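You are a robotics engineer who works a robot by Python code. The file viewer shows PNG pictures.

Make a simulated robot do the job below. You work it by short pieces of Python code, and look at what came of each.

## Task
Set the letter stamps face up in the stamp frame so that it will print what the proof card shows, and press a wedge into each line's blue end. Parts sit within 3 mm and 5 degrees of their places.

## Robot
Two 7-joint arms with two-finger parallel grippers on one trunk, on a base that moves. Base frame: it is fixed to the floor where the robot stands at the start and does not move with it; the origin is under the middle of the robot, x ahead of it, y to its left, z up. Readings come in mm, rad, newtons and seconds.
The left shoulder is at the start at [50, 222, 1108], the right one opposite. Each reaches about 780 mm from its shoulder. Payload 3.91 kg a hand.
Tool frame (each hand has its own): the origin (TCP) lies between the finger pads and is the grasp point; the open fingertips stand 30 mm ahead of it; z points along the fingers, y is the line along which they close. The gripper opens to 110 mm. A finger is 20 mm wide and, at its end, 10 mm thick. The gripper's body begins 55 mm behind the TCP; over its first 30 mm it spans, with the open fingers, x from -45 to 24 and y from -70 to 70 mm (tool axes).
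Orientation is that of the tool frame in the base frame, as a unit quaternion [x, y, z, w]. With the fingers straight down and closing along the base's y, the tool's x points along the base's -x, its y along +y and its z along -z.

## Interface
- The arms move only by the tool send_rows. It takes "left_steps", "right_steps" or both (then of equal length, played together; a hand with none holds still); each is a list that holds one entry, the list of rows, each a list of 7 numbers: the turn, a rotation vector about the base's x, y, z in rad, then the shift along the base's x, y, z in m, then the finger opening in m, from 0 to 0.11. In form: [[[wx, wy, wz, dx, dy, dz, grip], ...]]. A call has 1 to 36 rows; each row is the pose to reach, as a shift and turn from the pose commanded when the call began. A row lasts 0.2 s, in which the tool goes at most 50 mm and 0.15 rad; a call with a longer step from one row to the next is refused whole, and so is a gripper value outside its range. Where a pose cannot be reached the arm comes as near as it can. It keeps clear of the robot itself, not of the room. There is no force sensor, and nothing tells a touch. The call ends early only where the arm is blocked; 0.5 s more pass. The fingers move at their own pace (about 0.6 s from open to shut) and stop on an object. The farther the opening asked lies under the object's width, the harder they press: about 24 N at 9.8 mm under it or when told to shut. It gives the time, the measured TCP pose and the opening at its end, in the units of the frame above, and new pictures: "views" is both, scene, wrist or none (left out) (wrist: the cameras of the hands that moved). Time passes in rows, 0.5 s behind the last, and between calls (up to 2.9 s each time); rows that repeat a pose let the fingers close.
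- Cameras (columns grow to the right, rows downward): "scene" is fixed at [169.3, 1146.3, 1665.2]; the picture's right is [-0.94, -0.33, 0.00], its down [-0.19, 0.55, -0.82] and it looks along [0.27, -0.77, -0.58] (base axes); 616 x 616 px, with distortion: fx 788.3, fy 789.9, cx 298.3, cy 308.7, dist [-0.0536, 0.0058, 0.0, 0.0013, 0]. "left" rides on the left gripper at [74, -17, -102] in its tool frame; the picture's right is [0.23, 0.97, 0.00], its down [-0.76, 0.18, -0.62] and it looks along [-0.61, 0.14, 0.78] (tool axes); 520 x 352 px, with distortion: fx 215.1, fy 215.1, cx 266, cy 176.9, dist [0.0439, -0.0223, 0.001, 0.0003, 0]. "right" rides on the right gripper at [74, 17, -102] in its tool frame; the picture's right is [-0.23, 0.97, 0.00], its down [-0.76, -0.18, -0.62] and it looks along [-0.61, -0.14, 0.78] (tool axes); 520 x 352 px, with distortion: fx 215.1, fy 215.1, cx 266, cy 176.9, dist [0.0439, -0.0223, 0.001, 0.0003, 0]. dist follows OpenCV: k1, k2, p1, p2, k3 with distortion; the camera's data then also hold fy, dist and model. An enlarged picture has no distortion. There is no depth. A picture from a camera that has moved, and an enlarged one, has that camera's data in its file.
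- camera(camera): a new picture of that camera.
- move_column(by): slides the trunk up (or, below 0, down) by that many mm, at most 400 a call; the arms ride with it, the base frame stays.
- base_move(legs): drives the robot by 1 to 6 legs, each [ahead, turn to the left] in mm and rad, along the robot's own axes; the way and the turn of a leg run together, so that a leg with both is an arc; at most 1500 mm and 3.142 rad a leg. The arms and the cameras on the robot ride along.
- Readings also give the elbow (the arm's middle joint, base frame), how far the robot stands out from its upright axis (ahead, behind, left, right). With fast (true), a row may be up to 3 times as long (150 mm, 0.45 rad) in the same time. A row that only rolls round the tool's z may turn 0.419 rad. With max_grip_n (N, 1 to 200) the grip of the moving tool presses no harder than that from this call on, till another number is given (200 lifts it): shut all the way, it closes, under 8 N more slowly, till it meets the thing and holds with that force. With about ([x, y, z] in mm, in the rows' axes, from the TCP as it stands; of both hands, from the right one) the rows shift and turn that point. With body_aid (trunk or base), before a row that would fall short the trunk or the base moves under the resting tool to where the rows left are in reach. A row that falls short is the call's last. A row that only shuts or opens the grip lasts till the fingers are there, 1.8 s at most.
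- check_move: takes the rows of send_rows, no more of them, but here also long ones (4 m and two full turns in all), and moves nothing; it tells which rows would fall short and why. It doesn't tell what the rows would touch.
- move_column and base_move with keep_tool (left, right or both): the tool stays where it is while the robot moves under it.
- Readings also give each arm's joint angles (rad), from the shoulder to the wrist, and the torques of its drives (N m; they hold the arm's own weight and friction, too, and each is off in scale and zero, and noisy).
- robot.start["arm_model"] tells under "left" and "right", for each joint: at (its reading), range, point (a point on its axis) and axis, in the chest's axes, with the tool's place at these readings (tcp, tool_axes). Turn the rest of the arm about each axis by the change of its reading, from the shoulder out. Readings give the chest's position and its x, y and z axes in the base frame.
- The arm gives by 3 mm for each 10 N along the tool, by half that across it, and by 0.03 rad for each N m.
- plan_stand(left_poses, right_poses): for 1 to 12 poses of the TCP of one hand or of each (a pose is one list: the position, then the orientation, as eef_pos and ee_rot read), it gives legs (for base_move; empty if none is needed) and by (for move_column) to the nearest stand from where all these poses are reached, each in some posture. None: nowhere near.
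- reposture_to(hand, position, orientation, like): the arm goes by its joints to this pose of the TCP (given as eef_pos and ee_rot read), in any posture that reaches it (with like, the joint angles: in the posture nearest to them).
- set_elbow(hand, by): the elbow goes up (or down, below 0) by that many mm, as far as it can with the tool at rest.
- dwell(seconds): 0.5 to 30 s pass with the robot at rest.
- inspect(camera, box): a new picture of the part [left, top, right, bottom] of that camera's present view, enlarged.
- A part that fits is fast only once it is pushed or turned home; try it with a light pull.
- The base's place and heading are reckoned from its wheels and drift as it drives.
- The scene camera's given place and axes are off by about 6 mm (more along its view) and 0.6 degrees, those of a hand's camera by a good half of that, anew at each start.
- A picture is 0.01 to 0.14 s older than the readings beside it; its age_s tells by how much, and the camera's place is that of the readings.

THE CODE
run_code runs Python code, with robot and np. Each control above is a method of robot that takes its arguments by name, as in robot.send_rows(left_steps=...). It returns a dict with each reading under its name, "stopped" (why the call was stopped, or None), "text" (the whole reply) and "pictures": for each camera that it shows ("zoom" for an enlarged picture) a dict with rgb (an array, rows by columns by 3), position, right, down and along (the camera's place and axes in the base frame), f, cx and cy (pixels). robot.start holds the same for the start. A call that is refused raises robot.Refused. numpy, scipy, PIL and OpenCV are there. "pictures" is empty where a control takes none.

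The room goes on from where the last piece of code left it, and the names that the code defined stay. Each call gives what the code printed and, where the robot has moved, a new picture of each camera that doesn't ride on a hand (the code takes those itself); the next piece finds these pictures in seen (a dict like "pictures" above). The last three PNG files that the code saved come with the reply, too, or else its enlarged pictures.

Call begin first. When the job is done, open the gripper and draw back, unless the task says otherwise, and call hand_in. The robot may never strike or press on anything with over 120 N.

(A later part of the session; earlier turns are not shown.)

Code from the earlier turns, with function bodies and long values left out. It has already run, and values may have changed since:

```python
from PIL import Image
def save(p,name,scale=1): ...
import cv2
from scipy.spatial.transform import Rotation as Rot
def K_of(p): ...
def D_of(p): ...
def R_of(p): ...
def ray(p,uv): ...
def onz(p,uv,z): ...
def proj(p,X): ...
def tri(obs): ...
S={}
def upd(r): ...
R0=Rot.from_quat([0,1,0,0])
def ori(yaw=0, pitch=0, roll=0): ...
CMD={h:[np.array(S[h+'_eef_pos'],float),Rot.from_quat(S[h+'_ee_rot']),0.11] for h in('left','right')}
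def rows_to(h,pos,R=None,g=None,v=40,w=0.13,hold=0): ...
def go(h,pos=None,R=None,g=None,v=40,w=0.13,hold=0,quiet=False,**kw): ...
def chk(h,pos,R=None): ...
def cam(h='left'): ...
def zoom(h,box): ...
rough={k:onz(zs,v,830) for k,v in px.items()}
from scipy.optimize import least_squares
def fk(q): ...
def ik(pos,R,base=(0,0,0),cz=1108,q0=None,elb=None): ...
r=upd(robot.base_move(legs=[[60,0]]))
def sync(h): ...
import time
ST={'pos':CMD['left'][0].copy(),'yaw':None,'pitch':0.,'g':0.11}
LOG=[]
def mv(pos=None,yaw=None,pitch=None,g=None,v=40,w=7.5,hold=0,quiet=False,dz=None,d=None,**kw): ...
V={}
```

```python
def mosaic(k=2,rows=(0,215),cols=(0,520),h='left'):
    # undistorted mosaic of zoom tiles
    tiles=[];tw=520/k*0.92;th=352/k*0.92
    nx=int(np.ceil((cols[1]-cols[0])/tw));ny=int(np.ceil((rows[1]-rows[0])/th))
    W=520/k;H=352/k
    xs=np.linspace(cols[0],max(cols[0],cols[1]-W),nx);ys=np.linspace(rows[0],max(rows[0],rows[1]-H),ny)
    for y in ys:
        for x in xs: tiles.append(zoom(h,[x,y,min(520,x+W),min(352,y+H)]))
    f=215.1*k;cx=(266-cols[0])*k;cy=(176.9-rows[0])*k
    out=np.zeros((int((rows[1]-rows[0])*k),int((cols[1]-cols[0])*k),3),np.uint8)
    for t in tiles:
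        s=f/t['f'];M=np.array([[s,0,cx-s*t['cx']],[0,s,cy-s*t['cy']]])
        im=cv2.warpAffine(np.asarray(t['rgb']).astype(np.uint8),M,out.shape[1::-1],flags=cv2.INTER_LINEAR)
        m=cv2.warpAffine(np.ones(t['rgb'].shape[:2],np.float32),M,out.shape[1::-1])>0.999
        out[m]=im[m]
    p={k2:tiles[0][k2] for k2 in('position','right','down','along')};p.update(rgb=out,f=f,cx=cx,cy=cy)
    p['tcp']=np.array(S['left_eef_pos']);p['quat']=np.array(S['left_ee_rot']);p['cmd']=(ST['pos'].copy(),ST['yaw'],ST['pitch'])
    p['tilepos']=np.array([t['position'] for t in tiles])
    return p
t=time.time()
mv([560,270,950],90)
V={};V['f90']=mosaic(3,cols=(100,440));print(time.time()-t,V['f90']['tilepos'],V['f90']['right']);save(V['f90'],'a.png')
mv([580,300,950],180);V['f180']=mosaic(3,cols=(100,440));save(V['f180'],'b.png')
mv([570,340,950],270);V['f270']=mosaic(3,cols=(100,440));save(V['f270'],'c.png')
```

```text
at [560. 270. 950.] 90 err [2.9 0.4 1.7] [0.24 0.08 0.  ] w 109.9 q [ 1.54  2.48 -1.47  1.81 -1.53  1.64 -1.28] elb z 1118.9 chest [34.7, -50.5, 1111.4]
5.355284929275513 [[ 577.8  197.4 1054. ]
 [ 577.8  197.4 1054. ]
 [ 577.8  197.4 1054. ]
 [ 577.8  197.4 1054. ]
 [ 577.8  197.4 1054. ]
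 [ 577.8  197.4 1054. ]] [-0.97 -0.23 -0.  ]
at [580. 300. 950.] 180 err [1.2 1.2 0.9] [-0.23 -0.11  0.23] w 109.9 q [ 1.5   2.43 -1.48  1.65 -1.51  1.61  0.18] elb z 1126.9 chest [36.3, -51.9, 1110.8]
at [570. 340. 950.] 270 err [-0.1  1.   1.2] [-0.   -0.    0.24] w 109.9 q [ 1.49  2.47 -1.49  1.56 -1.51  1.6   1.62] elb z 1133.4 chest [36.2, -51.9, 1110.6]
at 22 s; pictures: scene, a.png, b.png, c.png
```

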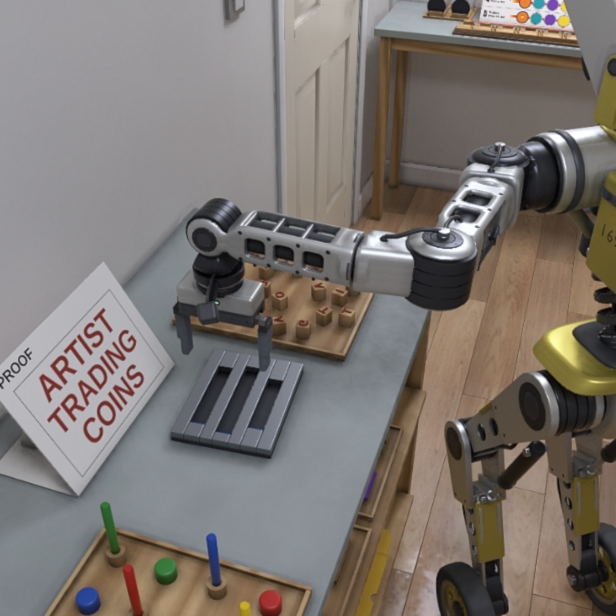

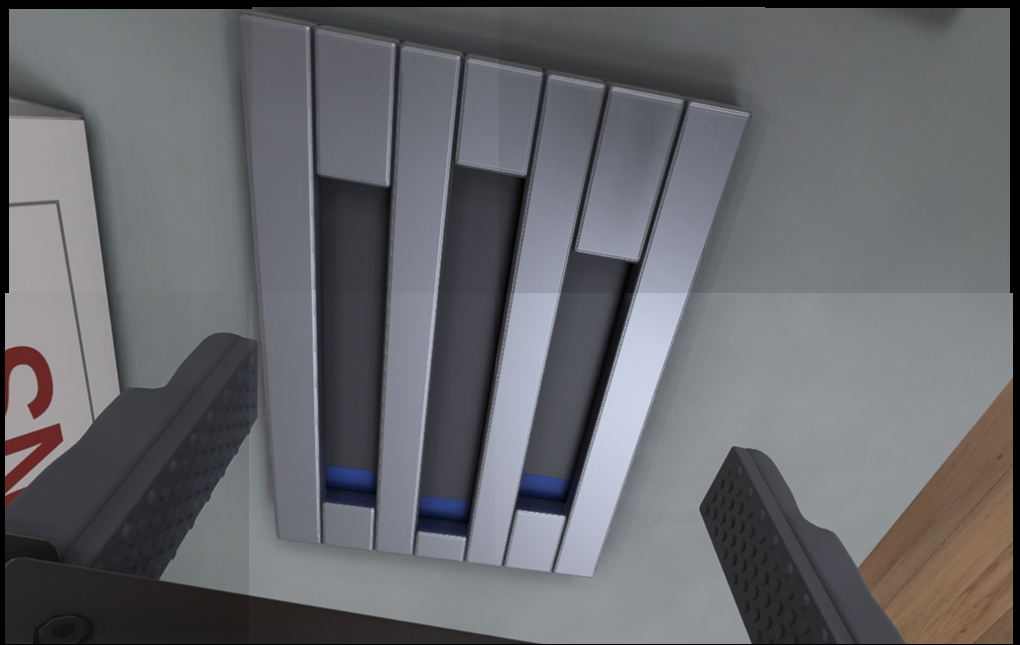

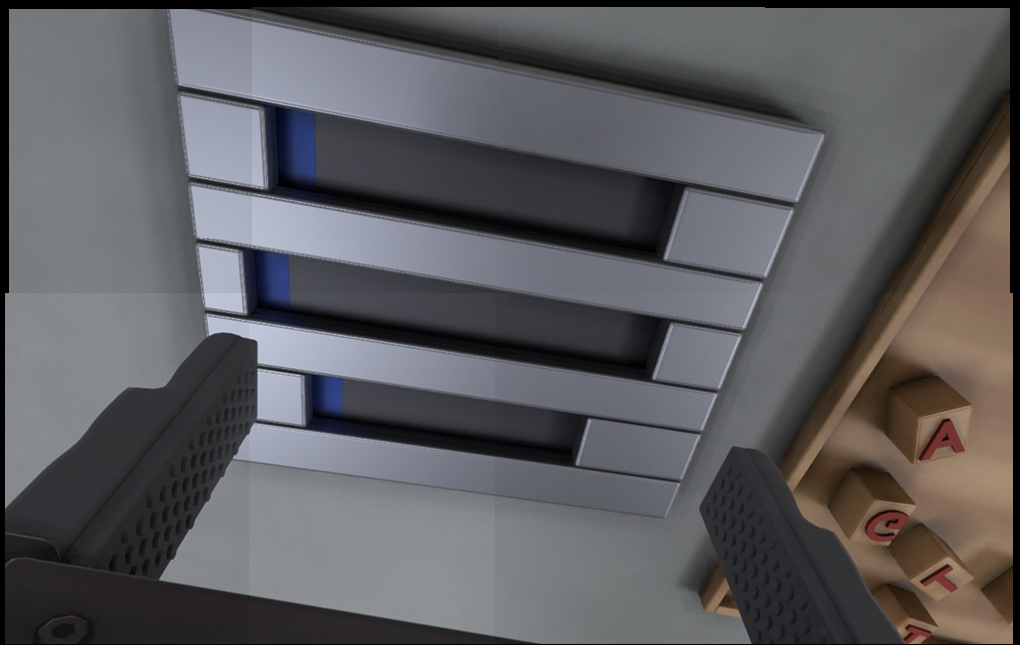

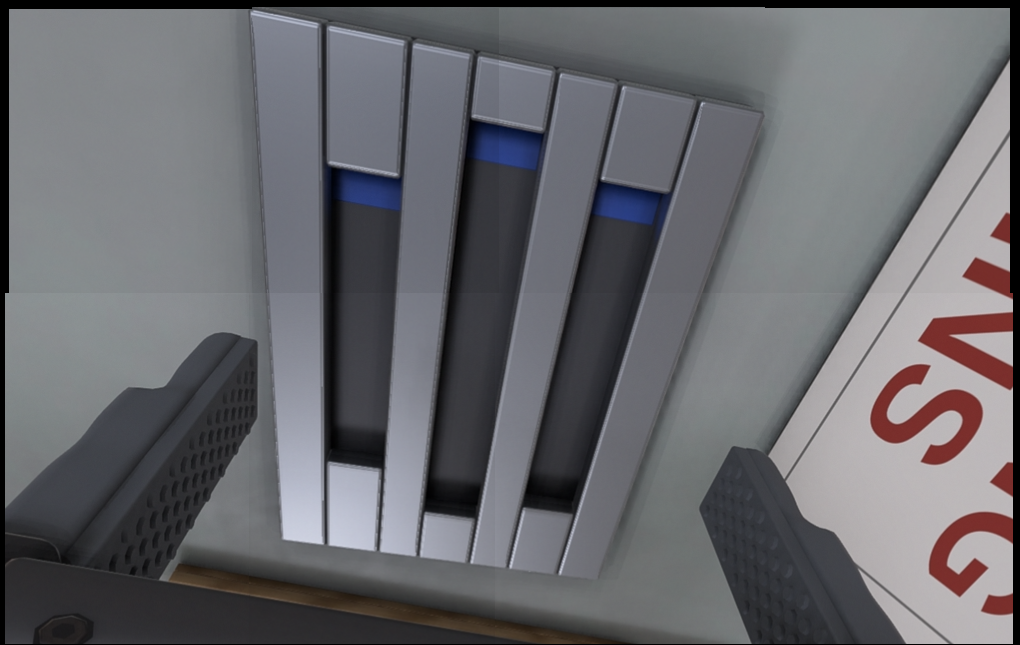

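```python
mv([600,60,980],270);V['t1']=mosaic(2);save(V['t1'],'a.png')
mv([540,-30,960],270);V['t2']=mosaic(2)
mv([680,-20,950],270);V['t3']=mosaic(2)
mv([680,-60,980],180);V['t4']=mosaic(2);save(V['t4'],'b.png')
mv([560,-80,950],180);V['t5']=mosaic(2)
mv([600,-150,980],90);V['t6']=mosaic(2);save(V['t6'],'c.png')
mv([560,-30,950],90);V['t7']=mosaic(2)
mv([690,-30,950],90);V['t8']=mosaic(2)
```

```text
at [600.  60. 980.] 270 err [1.4 3.  0.9] [ 0.24 -0.08  0.16] w 109.9 q [ 1.37  1.99 -1.23  1.95 -1.44  1.68  2.51] elb z 1138.5 chest [36.8, -50.9, 1110.0]
at [540. -30. 960.] 270 err [2.5 3.5 1.8] [ 0.16 -0.16  0.16] w 109.9 q [ 1.3   1.81 -1.17  2.18 -1.44  1.65  2.92] elb z 1127.6 chest [37.9, -49.2, 1105.3]
at [680. -20. 950.] 270 err [ 2.1 -0.2  0.9] [0.16 0.32 0.16] w 109.9 q [ 1.24  1.59 -1.13  1.57 -1.56  1.68  2.51] elb z 1109.8 chest [37.8, -49.3, 1105.2]
at [680. -60. 980.] 180 err [1.1 0.4 0.9] [-0.11  0.11 -0.34] w 109.9 q [ 1.27  1.46 -1.02  1.53 -1.61  1.82  1.  ] elb z 1099.2 chest [37.9, -49.4, 1105.2]
at [560. -80. 950.] 180 err [1.8 3.6 1.9] [-0. -0.  0.] w 109.9 q [ 1.17  1.61 -1.05  2.05 -1.5   1.67  1.41] elb z 1111.2 chest [38.0, -49.4, 1105.2]
at [ 600. -150.  980.] 90 err [3.3 0.4 1.5] [ 0.16 -0.   -0.32] w 109.9 q [ 1.29  1.29 -1.03  1.75 -1.6   1.85 -0.18] elb z 1094.9 chest [36.0, -49.6, 1110.1]
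at [560. -30. 950.] 90 err [1.2 1.7 1.4] [ 0.    0.   -0.32] w 109.9 q [ 1.14  1.8  -1.1   2.11 -1.46  1.57 -0.28] elb z 1141.5 chest [36.1, -49.7, 1110.1]
at [690. -30. 950.] 90 err [1.2 0.1 0.2] [ 0.16  0.16 -0.16] w 109.9 q [ 1.12  1.54 -1.01  1.52 -1.58  1.68 -0.65] elb z 1108.9 chest [35.9, -49.5, 1110.1]
at 36 s; pictures: scene, a.png, b.png, c.png
```

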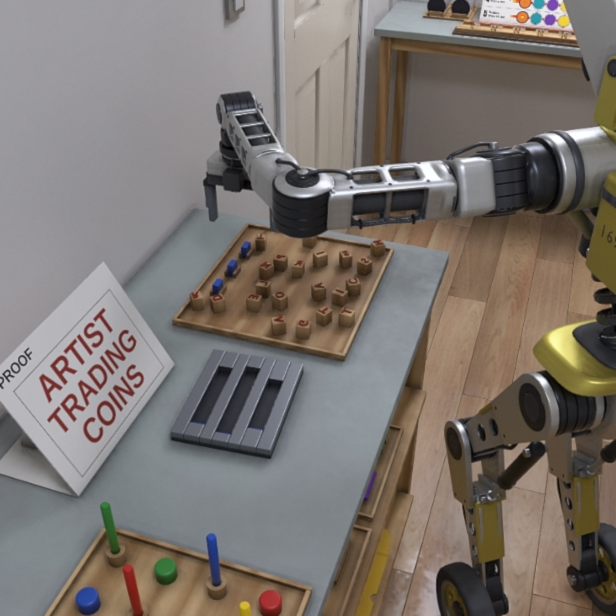

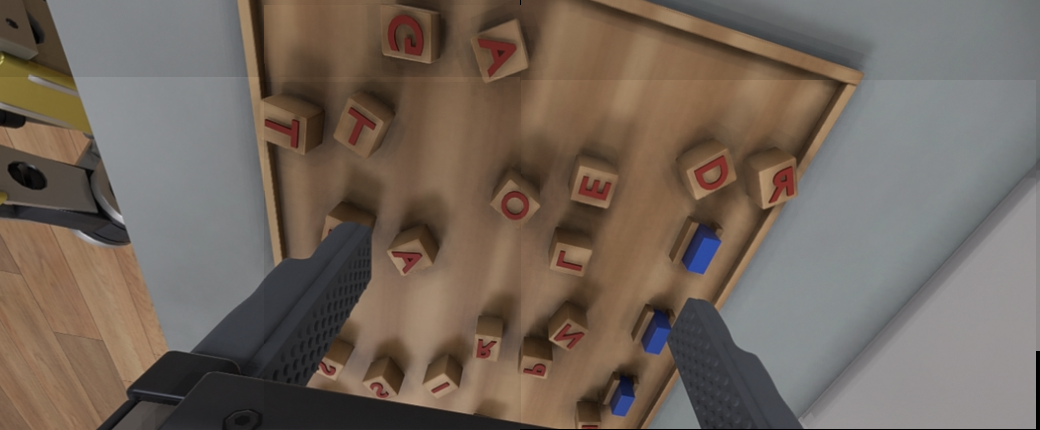

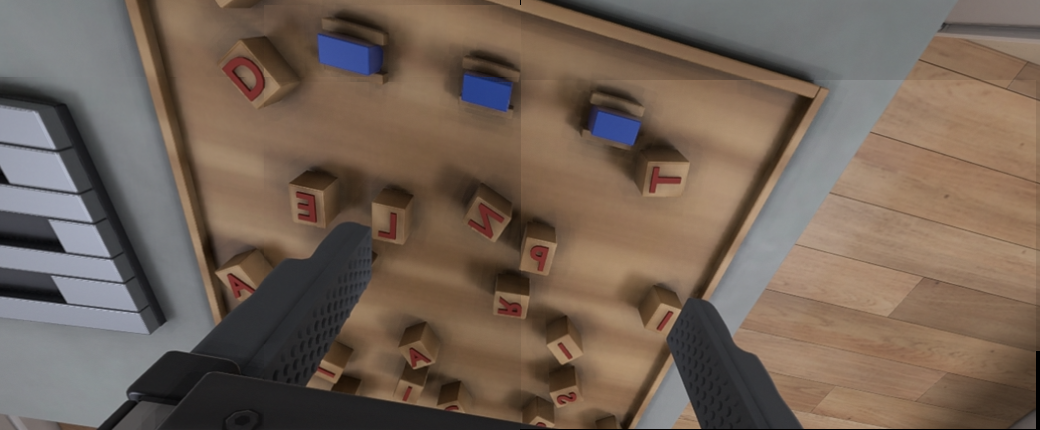

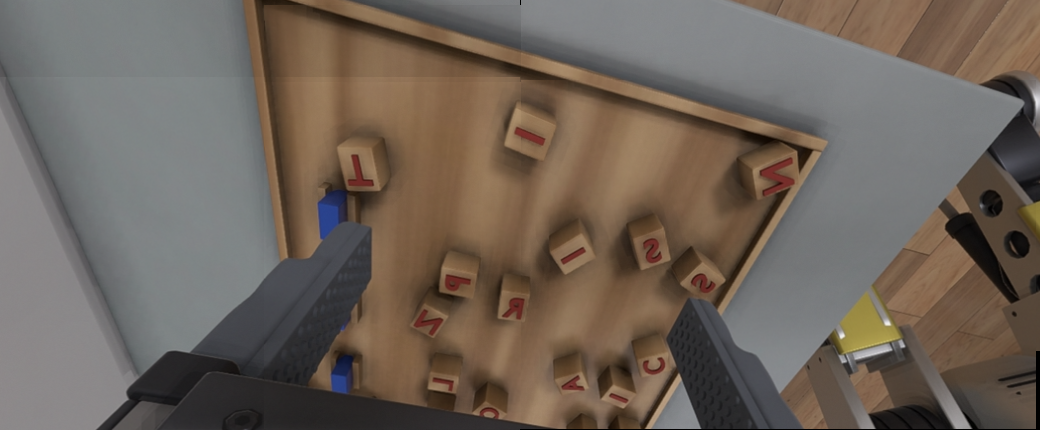

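```python
mv([640,-100,970],0);V['t9']=mosaic(2)
mv([530,-80,950],0);V['t10']=mosaic(2)
def redmask(rgb):
    a=rgb.astype(float)+1;r,g,b=a[...,0],a[...,1],a[...,2]
    return (r/g>1.85)&(g/b<1.22)&(r>45)
def blobs(p,amin=25):
    m=redmask(p['rgb']).astype(np.uint8)
    m=cv2.morphologyEx(m,cv2.MORPH_CLOSE,np.ones((2,2),np.uint8)) if False else m
    n,lab,st,c=cv2.connectedComponentsWithStats(m)
    dark=(p['rgb'][...,0].astype(int)<=p['rgb'][...,2].astype(int)+8)
    out=[]
    for i in range(1,n):
        if st[i,4]<amin: continue
        x,y,w,h=st[i,:4]
        if x<4 or y<4 or x+w>m.shape[1]-6 or y+h>m.shape[0]-6: continue
        ring=cv2.dilate((lab==i).astype(np.uint8),np.ones((5,5),np.uint8))>0
        if dark[ring].sum()>3: continue
        out.append(c[i])
    return np.array(out)
names=[k for k in rough if k[0]!='W']
X0=np.array([rough[k]+[3,22,0] for k in names])
obs=[]
for k,p in V.items():
    if k[0]!='t':continue
    B=blobs(p);W=onz(p,B,825)
    s=''
    for b,w in zip(B,W):
        d=np.linalg.norm(X0[:,:2]-w[:2],axis=1);j=d.argmin()
        if d[j]<20: obs.append((k,j,b));s+=f' {names[j]}({w[0]-X0[j,0]:.0f},{w[1]-X0[j,1]:.0f})'
    print(k,len(B),s)
im=V['t1']['rgb'].copy();im[redmask(im)]=[0,255,0];Image.fromarray(im).save('a.png')
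```

```text
at [ 640. -100.  970.] 0 err [ 1.6 -0.4 -0.1] [ 0.    0.   -0.23] w 109.9 q [ 1.13  1.41 -0.93  1.68 -1.62  1.79 -1.95] elb z 1100.2 chest [35.3, -50.5, 1114.3]
at [530. -80. 950.] 0 err [ 2.1  1.2 -1.5] [ 0.11 -0.23 -0.11] w 109.9 q [ 1.03  1.63 -0.96  2.17 -1.51  1.61 -1.64] elb z 1127.2 chest [35.6, -50.6, 1114.3]
t1 16 
t2 13 
t3 9 
t4 12 
t5 12 
t6 14 
t7 14 
t8 15 
t9 10 
t10 14
at 40 s; pictures: scene, a.png
```

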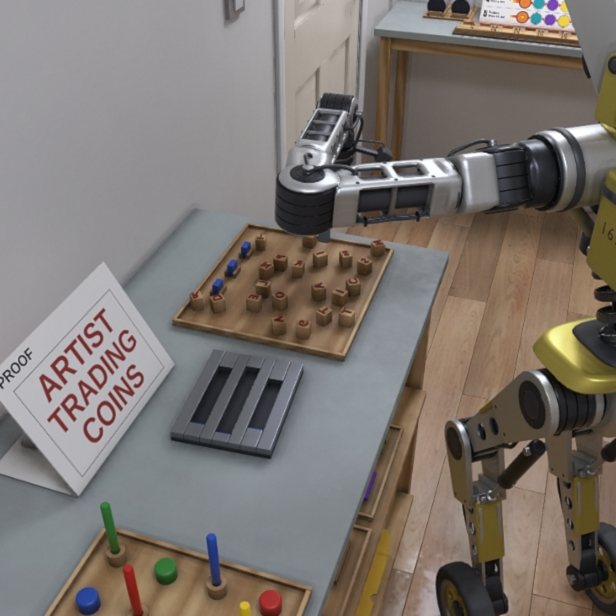

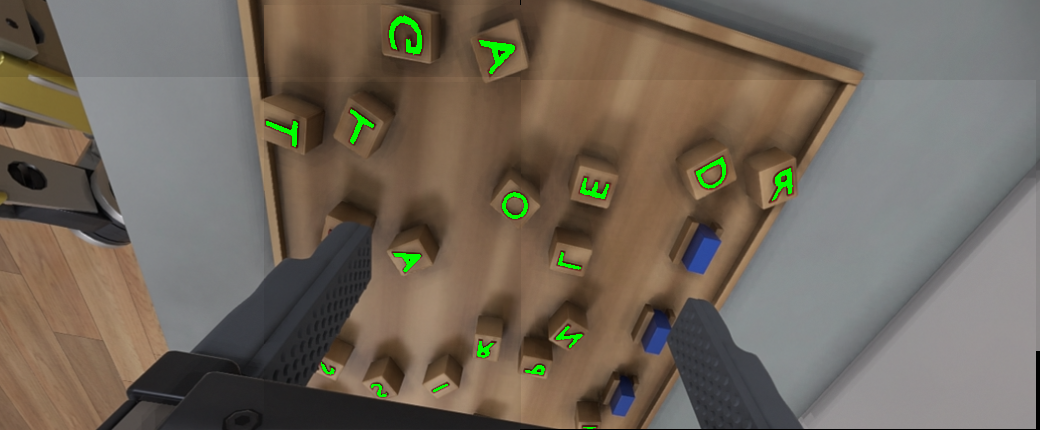

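```python
for k in ['t1','t4','t6']:
    p=V[k];B=blobs(p);print(k,p['position']);print(np.c_[B,onz(p,B,825)[:,:2]])
print(X0)
```

```text
t1 [ 583.3  135.6 1083.1]
[[ 406.21   34.17  526.32  114.26]
 [ 497.94   51.86  570.59  117.55]
 [ 358.76  124.95  503.57   68.57]
 [ 286.29  130.35  465.33   56.84]
 [ 711.99  172.66  700.51   89.85]
 [ 783.34  181.81  743.35   94.74]
 [ 593.36  190.02  637.32   64.9 ]
 [ 514.67  205.08  594.12   45.6 ]
 [ 408.13  259.08  533.84   -4.8 ]
 [ 566.32  262.76  634.83   16.34]
 [ 568.45  336.35  652.93  -40.56]
 [ 483.23  349.59  593.49  -67.32]
 [ 326.9   369.33  476.98 -114.96]
 [ 536.48  369.92  637.6   -77.73]
 [ 378.72  389.93  516.97 -128.27]
 [ 439.76  387.44  565.32 -114.03]]
t4 [ 755.3  -42.6 1082.6]
[[ 244.61   75.89  697.51   92.73]
 [ 661.09  179.53  696.97 -133.01]
 [ 307.44  206.9   634.82   68.17]
 [ 485.75  219.73  650.79  -37.7 ]
 [ 390.6   227.95  632.5    19.09]
 [ 539.51  255.39  635.06  -75.4 ]
 [ 510.35  308.38  591.03  -64.75]
 [ 664.76  320.39  605.68 -175.5 ]
 [ 564.38  350.35  563.04 -112.16]
 [ 415.86  356.14  532.26   -2.14]
 [ 324.31  371.54  500.3    67.68]
 [ 566.47  397.92  514.62 -127.43]]
t6 [ 618.  -224.7 1083.6]
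[[ 529.16  135.97  607.82 -172.16]
 [ 358.53  175.14  699.38 -130.01]
 [ 776.75  176.78  463.5  -183.21]
 [ 651.68  250.16  516.13 -124.39]
 [ 572.86  255.35  564.63 -109.54]
 [ 702.7   282.97  473.   -109.77]
 [ 454.72  281.83  637.27  -72.93]
 [ 515.57  306.7   593.06  -62.73]
 [ 427.2   321.85  652.99  -35.68]
 [ 653.67  367.99  475.49  -31.4 ]
 [ 571.75  384.7   533.47    0.29]
 [ 444.56  382.03  634.82   20.61]
 [ 618.02  398.07  491.49    6.21]
 [ 489.64  411.93  593.5    46.76]]
[[ 722.19 -162.44  830.  ]
 [ 629.57 -203.61  830.  ]
 [ 655.18  -99.89  830.  ]
 [ 672.18  -61.09  830.  ]
 [ 613.88  -89.27  830.  ]
 [ 584.78 -140.61  830.  ]
 [ 536.09 -157.7   830.  ]
 [ 491.4  -141.61  830.  ]
 [ 654.2    -0.43  830.  ]
 [ 609.86   26.26  830.  ]
 [ 653.81   48.55  830.  ]
 [ 551.22  -27.97  830.  ]
 [ 493.39  -64.09  830.  ]
 [ 507.38  -22.19  830.  ]
 [ 515.79   48.13  830.  ]
 [ 476.09   36.79  830.  ]
 [ 585.14  100.65  830.  ]
 [ 539.28   95.83  830.  ]
 [ 758.68   78.49  830.  ]
 [ 716.37   74.6   830.  ]
 [ 486.45 -217.95  830.  ]]
at 40 s; pictures: none, as the robot has not moved
```

```python
X0=np.array([rough[k]+[-15,44,-5] for k in names])
def redmask(rgb):
    a=rgb.astype(float)+1;r,g,b=a[...,0],a[...,1],a[...,2]
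    return (r/g>1.7)&((g-b)/(r-b+1e-3)<0.2)&(r>40)
obs=[]
for k,p in V.items():
    if k[0]!='t':continue
    B=blobs(p,50);W=onz(p,B,825)
    for b,w in zip(B,W):
        d=np.linalg.norm(X0[:,:2]-w[:2],axis=1);j=d.argmin()
        if d[j]<16: obs.append((k,j,b))
tv=[k for k in V if k[0]=='t']
def corr(p,he,dv=None):
    R=R_of(p);u,s,vt=np.linalg.svd(R);R=u@vt
    o=np.asarray(p['position'],float)+R@he[:3];R=R@Rot.from_rotvec(np.radians(he[3:6])).as_matrix()
    if dv is not None:
        t=np.asarray(p['tcp']);Rd=Rot.from_rotvec(np.radians(dv[3:])).as_matrix()
        o=t+dv[:3]+Rd@(o-t);R=Rd@R
    q=dict(p);q.update(position=o,right=R[:,0],down=R[:,1],along=R[:,2]);return q
def pin(p,X):
    c=(np.asarray(X,float).reshape(-1,3)-p['position'])@R_of(p)
    return c[:,:2]/c[:,2:]*p['f']+[p['cx'],p['cy']]
n=len(names)
OB={k:(np.array([j for kk,j,b in obs if kk==k]),np.array([b for kk,j,b in obs if kk==k])) for k in tv}
def res(x,show=False):
    he=x[:6];z=x[6];XY=x[7:7+2*n].reshape(-1,2);dv=x[7+2*n:].reshape(-1,6);X=np.c_[XY,np.full(n,z)]
    r=[]
    for i,k in enumerate(tv):
        e=pin(corr(V[k],he,dv[i]),X[OB[k][0]])-OB[k][1];r.append(e.ravel()/0.5)
        if show: print(k,len(e),'rms',np.sqrt((e**2).mean()).round(2),np.abs(e).max().round(1),dv[i])
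    r+= [he[:3]/4,he[3:]/0.4,(dv[:,:3]/0.8).ravel(),(dv[:,3:]/0.15).ravel()]
    return np.concatenate(r)
x0=np.r_[np.zeros(6),825,X0[:,:2].ravel(),np.zeros(6*len(tv))]
s=least_squares(res,x0,loss='soft_l1',f_scale=2);res(s.x,True)
cov=np.linalg.inv(s.jac.T@s.jac);print('he',s.x[:7],'sd',np.sqrt(np.diag(cov))[:7])
HE=s.x[:6].copy();ZL=s.x[6];LXY=dict(zip(names,s.x[7:7+2*n].reshape(-1,2)));DV=dict(zip(tv,s.x[7+2*n:].reshape(-1,6)))
print(LXY)
```

```text
t1 15 rms 0.18 0.4 [-0.08  0.39  0.63  0.01  0.05  0.07]
t2 13 rms 0.17 0.3 [ 0.95 -0.51 -1.12  0.06 -0.04 -0.  ]
t3 9 rms 0.16 0.3 [-0.05  0.49 -0.17  0.03 -0.1  -0.03]
t4 11 rms 0.13 0.3 [-0.24  0.16  0.1  -0.01  0.01 -0.04]
t5 12 rms 0.11 0.3 [ 0.48  0.08 -0.23  0.03 -0.05 -0.09]
t6 14 rms 0.54 2.6 [-0.39  0.48 -0.12  0.1  -0.06  0.03]
t7 14 rms 0.2 0.5 [-0.44  1.44  0.71  0.04  0.    0.04]
t8 13 rms 0.17 0.5 [ 0.02 -1.1  -0.25 -0.01 -0.02  0.12]
t9 10 rms 0.16 0.3 [ 0.15 -0.61 -0.67 -0.01 -0.05 -0.  ]
t10 14 rms 0.18 0.4 [-0.27 -0.71  1.21 -0.01 -0.04 -0.06]
he [  0.83  -1.39  -1.09  -0.35  -0.13  -0.49 830.04] sd [0.52 2.57 3.2  0.07 0.14 0.17 4.17]
{'T1': array([ 698.46, -130.3 ]), 'I1': array([ 608.44, -172.66]), 'P': array([636.86, -74.3 ]), 'N1': array([651.9 , -37.15]), 'R1': array([593.4 , -63.95]), 'I2': array([ 565.89, -111.11]), 'S1': array([ 518.12, -126.1 ]), 'S2': array([ 476.07, -112.11]), 'L': array([633.59,  18.93]), 'O': array([593.29,  47.31]), 'E': array([635.77,  67.21]), 'A1': array([534.  ,  -2.98]), 'C': array([477.87, -35.87]), 'I3': array([492.79,   2.29]), 'T2': array([503.73,  69.31]), 'T3': array([465.85,  57.57]), 'A2': array([569.3 , 117.89]), 'G': array([525.97, 114.49]), 'R2': array([739.38,  96.6 ]), 'D': array([697.47,  91.48]), 'N2': array([ 467.48, -184.28])}
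at 40 s; pictures: none, as the robot has not moved
```

```python
mv([600,-60,970],90,pitch=-28);V['t11']=mosaic(2)
mv([600,-60,970],90,pitch=22);V['t12']=mosaic(2)
mv([600,-20,970],180,pitch=0)
mv([600,-20,970],180,pitch=-28);V['t13']=mosaic(2);save(V['t13'],'a.png')
mv([600,-20,970],180,pitch=0)
X0=np.array([np.r_[LXY[k],ZL] for k in names])
obs=[]
for k,p in V.items():
    if k[0]!='t':continue
    B=blobs(p,50);W=onz(corr(p,HE),B,ZL)
    for b,w in zip(B,W):
        d=np.linalg.norm(X0[:,:2]-w[:2],axis=1);j=d.argmin()
        if d[j]<6: obs.append((k,j,b))
tv=[k for k in V if k[0]=='t']
OB={k:(np.array([j for kk,j,b in obs if kk==k]),np.array([b for kk,j,b in obs if kk==k])) for k in tv}
x0=np.r_[HE,ZL,X0[:,:2].ravel(),np.zeros(6*len(tv))]
s=least_squares(res,x0,loss='soft_l1',f_scale=2);res(s.x,True)
cov=np.linalg.inv(s.jac.T@s.jac);print('he',s.x[:7],'sd',np.sqrt(np.diag(cov))[:7])
HE=s.x[:6].copy();ZL=s.x[6];LXY=dict(zip(names,s.x[7:7+2*n].reshape(-1,2)));DV=dict(zip(tv,s.x[7+2*n:].reshape(-1,6)))
```

```text
at [600. -60. 970.] 90 err [1.5 0.5 0.3] [0.1  0.1  0.06] w 109.9 q [ 1.05  1.94 -1.13  1.97 -1.13  1.05 -0.65] elb z 1168.3 chest [35.3, -50.4, 1116.0]
at [600. -60. 970.] 90 err [1.5 0.4 0.3] [0.1  0.08 0.02] w 109.9 q [ 1.67  1.4  -1.6   1.81 -1.62  2.01 -0.22] elb z 1127.8 chest [35.5, -50.5, 1119.8]
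at [600. -20. 970.] 180 err [0.4 0.7 0.6] [-0.11 -0.23 -0.11] w 109.9 q [ 1.62  1.74 -1.47  1.95 -1.52  1.72  1.17] elb z 1118.0 chest [36.3, -50.1, 1117.3]
at [600. -20. 970.] 180 err [ 1.9 -1.1  0. ] [ 0.08 -0.02  0.14] w 109.9 q [ 1.6   1.86 -1.5   2.31 -1.99  1.56  1.39] elb z 1116.1 chest [36.1, -50.1, 1114.4]
at [600. -20. 970.] 180 err [ 1.  -0.7 -0.3] [-0.11  0.    0.  ] w 109.9 q [ 1.61  1.74 -1.45  1.95 -1.52  1.72  1.17] elb z 1115.0 chest [35.9, -50.0, 1114.5]
t1 15 rms 0.18 0.4 [-0.05  0.46  0.87  0.    0.04  0.06]
t2 13 rms 0.18 0.4 [ 0.99 -0.44 -0.87  0.06 -0.04 -0.01]
t3 9 rms 0.17 0.3 [ 0.01  0.5  -0.    0.02 -0.08 -0.04]
t4 11 rms 0.13 0.3 [-0.33  0.11  0.29 -0.02  0.02 -0.05]
t5 12 rms 0.11 0.3 [ 0.4   0.02  0.    0.03 -0.04 -0.1 ]
t6 14 rms 0.54 2.7 [-0.56  0.53  0.05  0.12 -0.05  0.03]
t7 14 rms 0.19 0.6 [-0.58  1.49  0.95  0.05  0.02  0.03]
t8 13 rms 0.16 0.4 [-0.11 -1.05 -0.01 -0.01  0.    0.12]
t9 10 rms 0.15 0.3 [ 0.11 -0.51 -0.49  0.02 -0.04 -0.01]
t10 14 rms 0.2 0.4 [-0.34 -0.59  1.46  0.   -0.04 -0.07]
t11 10 rms 0.08 0.2 [ 0.45 -0.36 -0.44 -0.02 -0.05  0.03]
t12 14 rms 0.22 0.8 [ 0.21 -0.11 -0.63 -0.06 -0.06  0.04]
t13 9 rms 0.15 0.4 [-0.1   0.17 -0.84 -0.   -0.01  0.02]
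he [  0.77   0.21  -3.06  -0.33  -0.14  -0.49 832.79] sd [0.44 0.76 1.1  0.06 0.12 0.14 1.22]
at 52 s; pictures: scene, a.png
```

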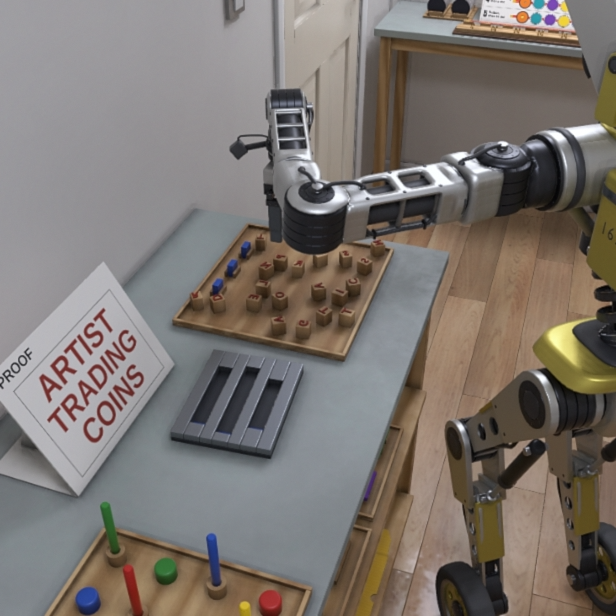

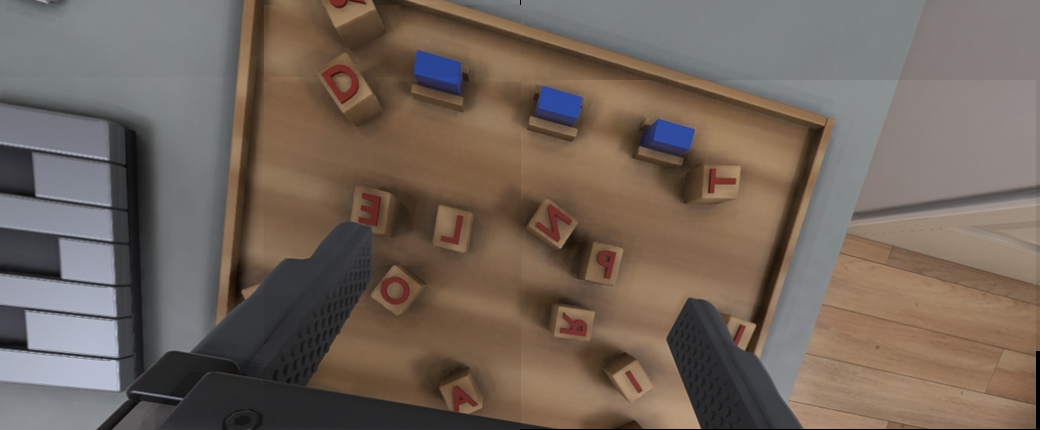

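```python
def ortho(p,c,size,res=0.2,ang=0):
    # top view: image up = +x rotated by ang, image left = +y ; c=(x,y,z) centre ; size=(along up, along left)
    H=int(size[0]/res);W=int(size[1]/res)
    u,v=np.meshgrid(np.arange(W),np.arange(H))
    a=np.radians(ang);ex=np.array([np.cos(a),np.sin(a),0]);ey=np.array([-np.sin(a),np.cos(a),0])
    X=np.asarray(c,float)+(-(v-(H-1)/2)*res)[...,None]*ex+(-(u-(W-1)/2)*res)[...,None]*ey
    uv=pin(p,X.reshape(-1,3)).reshape(H,W,2).astype(np.float32)
    return cv2.remap(np.asarray(p['rgb']).astype(np.uint8),uv[...,0],uv[...,1],cv2.INTER_CUBIC)
VC={k:corr(V[k],HE,DV.get(k)) for k in V}
ims=[]
for k in tv:
    o=ortho(VC[k],(605,-35,ZL-0.5),(360,400),0.4).astype(float)
    bad=(o[...,0]<=o[...,2]+6)&~(o[...,2]>o[...,0]+40)
    o[bad]=np.nan;ims.append(o)
import warnings;warnings.simplefilter('ignore')
med=np.nan_to_num(np.nanmedian(np.array(ims),0)).astype(np.uint8)
Image.fromarray(med).save('a.png')
```

```text
at 52 s; pictures: a.png
```

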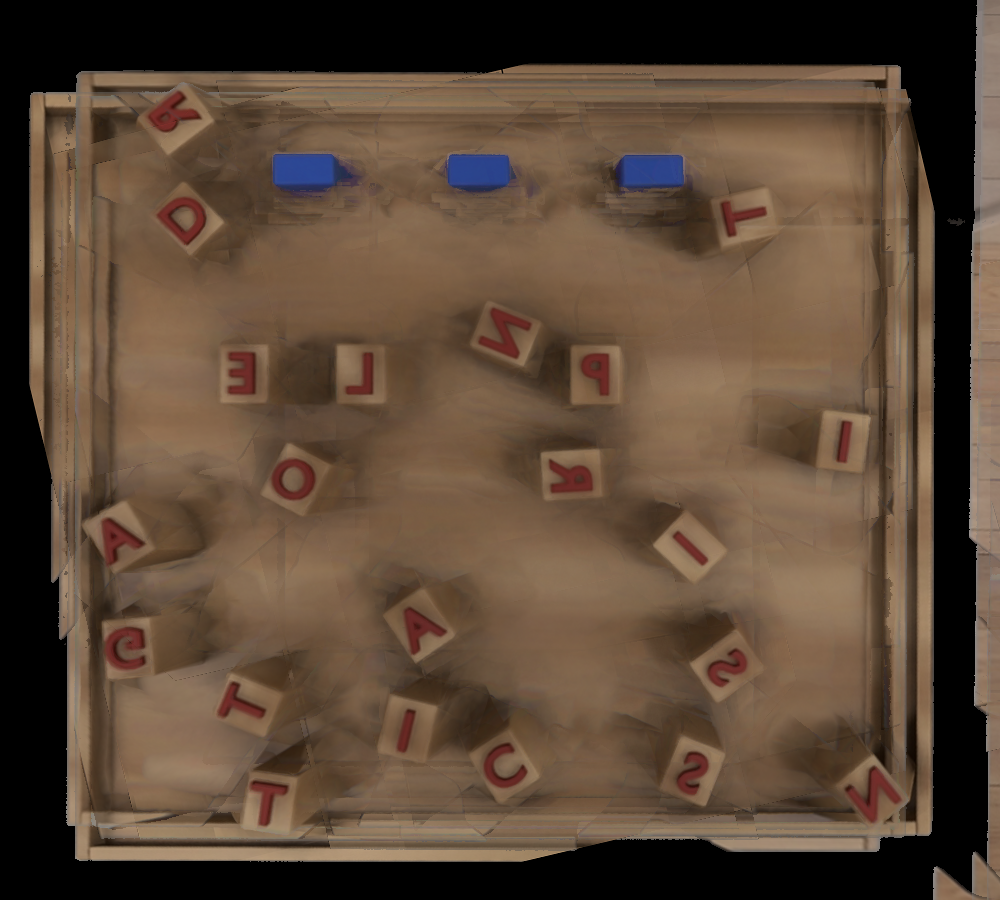

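```python
from scipy.ndimage import map_coordinates,gaussian_filter
from scipy.optimize import minimize
def medcrop(c,size,res,ang,keys,z):
    ims=[]
    for k in keys:
        o=ortho(VC[k],(c[0],c[1],z),size,res,ang).astype(float)
        bad=(o[...,0]<=o[...,2]+6)&~(o[...,2]>o[...,0]+40)
        if bad.mean()>0.05: continue
        o/=np.mean(o);ims.append(o*110)
    return np.clip(np.mean(ims,0),0,255).astype(np.uint8),len(ims)
up0={'T1':105,'I1':-5,'P':0,'N1':62,'R1':92,'I2':45,'S1':130,'S2':-22,'L':0,'O':62,'E':0,'A1':-140,'C':30,'I3':-10,'T2':68,'T3':-5,'A2':-62,'G':-175,'R2':125,'D':130,'N2':40}
def rectfit(im,res,w=20,h=24,free=False):
    g=gaussian_filter(im[...,1].astype(float),1.5);H,W=g.shape
    def score(x):
        a=np.radians(x[2]);eu=np.array([-np.sin(a),-np.cos(a)]);el=np.array([-np.cos(a),np.sin(a)])
        c=np.array([(W-1)/2-x[1]/res,(H-1)/2-x[0]/res]);ww,hh=(x[3],x[4]) if free else (w,h)
        t=np.linspace(-.42,.42,30);sc=0
        for nrm,tan,dn,ln in((eu,el,hh/2,ww),(-eu,el,hh/2,ww),(el,eu,ww/2,hh),(-el,eu,ww/2,hh)):
            P=c+(nrm*dn+np.outer(t*ln,tan))/res
            sc+=np.mean(map_coordinates(g,(P-nrm*.4/res).T[::-1],order=1)-map_coordinates(g,(P+nrm*.4/res).T[::-1],order=1))
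        return -sc
    best=min(((score([a,b,c,w,h]),a,b,c) for a in np.arange(-4,4.1,1) for b in np.arange(-3,3.1,1) for c in range(-12,13,3)))
    x0=list(best[1:])+([w,h] if free else [])
    sm=np.array([x0]+[np.array(x0)+np.eye(len(x0))[i]*(1.5 if i==2 else .5) for i in range(len(x0))])
    s=minimize(score,x0,method='Nelder-Mead',options=dict(initial_simplex=sm,xatol=.02,fatol=.01));return s.x,-s.fun
STP={};tiles=[]
for k in names:
    im,nv=medcrop(LXY[k],(40,40),0.15,up0[k],tv,ZL-1)
    x,sc=rectfit(im,0.15,free=True);a=np.radians(up0[k])
    c=LXY[k]+x[0]*np.array([np.cos(a),np.sin(a)])+x[1]*np.array([-np.sin(a),np.cos(a)])
    STP[k]=[c[0],c[1],up0[k]+x[2]];print(k,nv,np.array(STP[k]),x[3:],round(sc))
    im,nv=medcrop(c,(32,32),0.2,STP[k][2],tv,ZL-1);im=im.copy()
    cv2.rectangle(im,(30,20),(129,139),(0,255,0),1);cv2.putText(im,k,(2,14),0,.5,(255,255,255),1);tiles.append(im)
Image.fromarray(np.vstack([np.hstack(tiles[i*7:i*7+7]) for i in range(3)])).save('a.png')
```

```text
T1 6 [ 698.56 -133.05  102.46] [19.21 23.6 ] 93
I1 4 [ 608.41 -172.57   -7.45] [19.45 23.11] 144
P 10 [635.19 -73.19  -0.01] [19.84 23.5 ] 121
N1 12 [651.63 -37.16  68.07] [19.7  23.64] 111
R1 12 [595.1  -63.52  93.27] [19.51 23.75] 132
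I2 9 [ 565.88 -111.02   46.45] [19.33 23.31] 113
S1 7 [ 518.28 -125.91  125.18] [19.5  23.53] 106
S2 5 [ 476.23 -112.14  -22.02] [19.45 23.25] 151
L 9 [635.41  20.79   0.01] [19.53 23.4 ] 115
O 6 [593.18  47.11  62.02] [23.5 19.8] 97
E 5 [635.52  67.75   0.02] [19.35 23.4 ] 83
A1 9 [ 534.76   -2.57 -145.79] [19.66 23.45] 98
C 6 [478.27 -36.47  32.39] [19.63 23.41] 109
I3 6 [492.96   1.99 -13.56] [19.36 23.49] 106
T2 5 [502.74  66.66  67.38] [19.36 23.47] 72
T3 1 [463.49  57.5   -8.06] [19.27 23.24] 127
A2 2 [572.07 121.47 -59.45] [16.66 23.66] 87
G 3 [ 525.44  114.14 -175.11] [19.39 23.62] 105
Traceback (most recent call last):
  File "code20", line 29, in <module>
    x,sc=rectfit(im,0.15,free=True);a=np.radians(up0[k])
         ~~~~~~~^^^^^^^^^^^^^^^^^^^
  File "code20", line 13, in rectfit
    g=gaussian_filter(im[...,1].astype(float),1.5);H,W=g.shape
                      ~~^^^^^^^
IndexError: invalid index to scalar variable.
at 52 s; pictures: none, as the robot has not moved
```

```python
def medcrop(c,size,res,ang,keys,z):
    ims=[]
    for k in keys:
        o=ortho(VC[k],(c[0],c[1],z),size,res,ang).astype(float)
        bad=(o[...,0]<=o[...,2]+6)&~(o[...,2]>o[...,0]+40)
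        H,W=bad.shape;m=int(12/res)
        if bad[H//2-m:H//2+m,W//2-m:W//2+m].mean()>0.03: continue
        o/=np.mean(o[H//2-m:H//2+m,W//2-m:W//2+m]);ims.append(o*110)
    return np.clip(np.mean(ims,0),0,255).astype(np.uint8),len(ims)
up0['O']=152
STP={};tiles=[]
for k in names:
    im,nv=medcrop(LXY[k],(40,40),0.15,up0[k],tv,ZL-1)
    x,sc=rectfit(im,0.15,19.5,23.5);a=np.radians(up0[k])
    c=LXY[k]+x[0]*np.array([np.cos(a),np.sin(a)])+x[1]*np.array([-np.sin(a),np.cos(a)])
    STP[k]=[c[0],c[1],up0[k]+x[2]];print(k,nv,np.array(STP[k]),round(sc))
    im,nv=medcrop(c,(32,32),0.2,STP[k][2],tv,ZL-1);im=im.copy()
    for p_ in[(30,20),(129,20),(30,139),(129,139)]: cv2.circle(im,p_,2,(0,255,0),-1)
    cv2.putText(im,k,(2,14),0,.5,(255,255,255),1);tiles.append(im)
Image.fromarray(np.vstack([np.hstack(tiles[i*7:i*7+7]) for i in range(3)])).save('a.png')
```

```text
T1 6 [ 698.56 -133.05  102.47] 88
I1 6 [ 608.36 -172.51   -7.56] 115
P 11 [635.16 -73.11  -0.23] 107
N1 12 [651.61 -37.18  68.03] 103
R1 12 [595.1  -63.48  93.29] 118
I2 9 [ 565.86 -111.07   46.39] 96
S1 8 [ 518.27 -125.9   125.17] 93
S2 7 [ 476.2  -112.16  -22.02] 128
L 10 [635.46  20.8    0.01] 101
O 8 [593.22  47.2  152.01] 86
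E 6 [635.56  67.77   0.39] 84
A1 11 [ 534.69   -2.59 -145.85] 95
C 8 [478.34 -36.46  32.55] 90
I3 8 [493.05   2.07 -13.45] 91
T2 5 [502.73  66.66  67.36] 68
T3 4 [463.59  57.66  -8.27] 87
A2 6 [569.58 115.06 -59.86] 49
G 5 [ 525.48  114.21 -175.01] 100
R2 1 [737.95  94.68 127.36] 80
D 5 [697.75  87.82 135.13] 39
N2 2 [ 467.8  -184.23   38.25] 120
at 52 s; pictures: a.png
```

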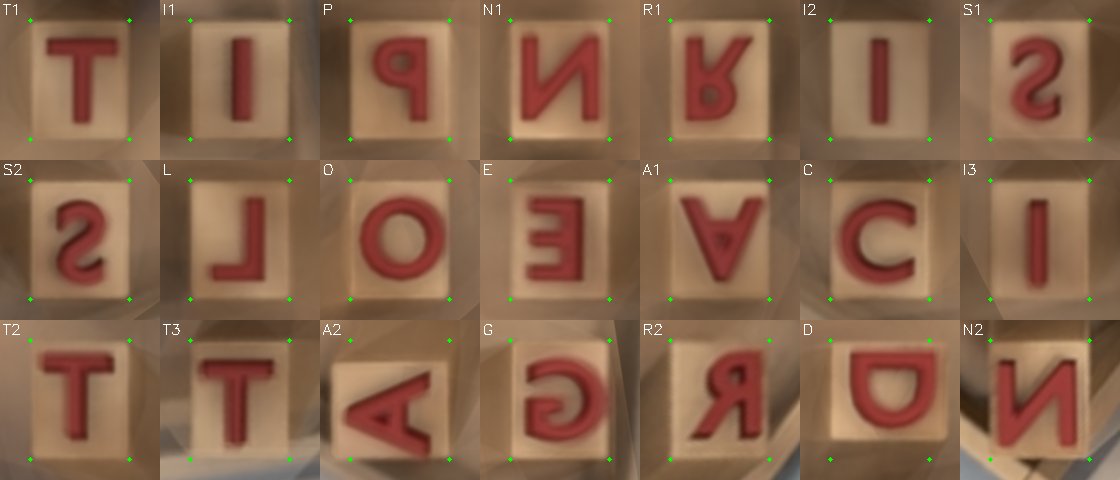

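```python
for k,v in {'R1':-86.7,'A1':34.15,'C':-147.45,'A2':30,'D':-135}.items(): STP[k][2]=v
for k in['P','N1','R1','I2','A1','L']:
    out=[]
    for z in ZL+np.array([0,-1,-2,-3,-4,-5]):
        im,nv=medcrop(STP[k][:2],(36,36),0.15,STP[k][2],tv,z);x,sc=rectfit(im,.15,free=True);out.append(f'{z:.1f}:{sc:.0f} {x[3]:.1f}x{x[4]:.1f}')
    print(k,out)
```

```text
P ['832.8:86 19.7x23.6', '831.8:109 19.7x23.4', '830.8:102 20.1x23.4', '829.8:80 20.7x23.3', '828.8:65 21.1x23.5', '827.8:56 21.4x23.5']
N1 ['832.8:81 19.7x23.6', '831.8:104 19.7x23.7', '830.8:89 19.7x24.0', '829.8:65 19.6x24.9', '828.8:46 20.8x23.9', '827.8:39 19.7x24.1']
R1 ['832.8:102 19.5x23.7', '831.8:122 19.5x23.7', '830.8:114 19.5x24.0', '829.8:90 19.7x24.4', '828.8:71 20.1x24.7', '827.8:60 20.8x25.0']
I2 ['832.8:72 19.6x23.1', '831.8:97 19.3x23.3', '830.8:99 19.2x23.3', '829.8:78 19.0x23.4', '828.8:63 19.1x23.6', '827.8:51 19.3x23.7']
A1 ['832.8:71 19.9x23.6', '831.8:95 19.6x23.4', '830.8:94 19.5x23.4', '829.8:76 19.5x23.4', '828.8:57 19.8x23.6', '827.8:43 20.0x23.9']
L ['832.8:73 19.5x23.4', '831.8:102 19.5x23.4', '830.8:93 19.7x23.4', '829.8:68 21.0x23.3', '828.8:49 20.2x23.3', '827.8:36 21.2x23.3']
at 52 s; pictures: none, as the robot has not moved
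```

```python
def zoom_at(X,k=4,h='left'):
    p=cam(h); 
    if h=='left': p=corr(p,HE)
    uv=proj(p,X);Wd,Hd=(520,352) if h!='scene' else (616,616)
    W,H=Wd/k,Hd/k
    x=np.clip(uv[0]-W/2,0,Wd-W);y=np.clip(uv[1]-H/2,0,Hd-H)
    z=zoom(h,[x,y,x+W,y+H]);z['tcp']=np.array(S['left_eef_pos']);z['quat']=np.array(S['left_ee_rot'])
    return corr(z,HE) if h=='left' else z
mv([712,-5,935],270,pitch=0)
mv([712,10,900],270,pitch=15)
zw1=zoom_at([715,-26,820],4);save(zw1,'a.png',2)
zw2=zoom_at([715,-95,820],5);save(zw2,'b.png',2)
save(cam(),'c.png',2)
```

```text
at [712.  -5. 935.] 270 err [ 1.1 -0.3  1.9] [0.   0.16 0.  ] w 109.9 q [ 1.47  1.56 -1.43  1.43 -1.58  1.61  2.39] elb z 1116.0 chest [36.0, -50.1, 1114.5]
at [712.  10. 900.] 270 err [0.2 1.5 0. ] [-0.19 -0.1  -0.15] w 109.9 q [ 1.39  1.71 -1.51  1.43 -1.32  1.29  2.21] elb z 1114.3 chest [35.4, -50.5, 1110.0]
at 56 s; pictures: scene, a.png, b.png, c.png
```

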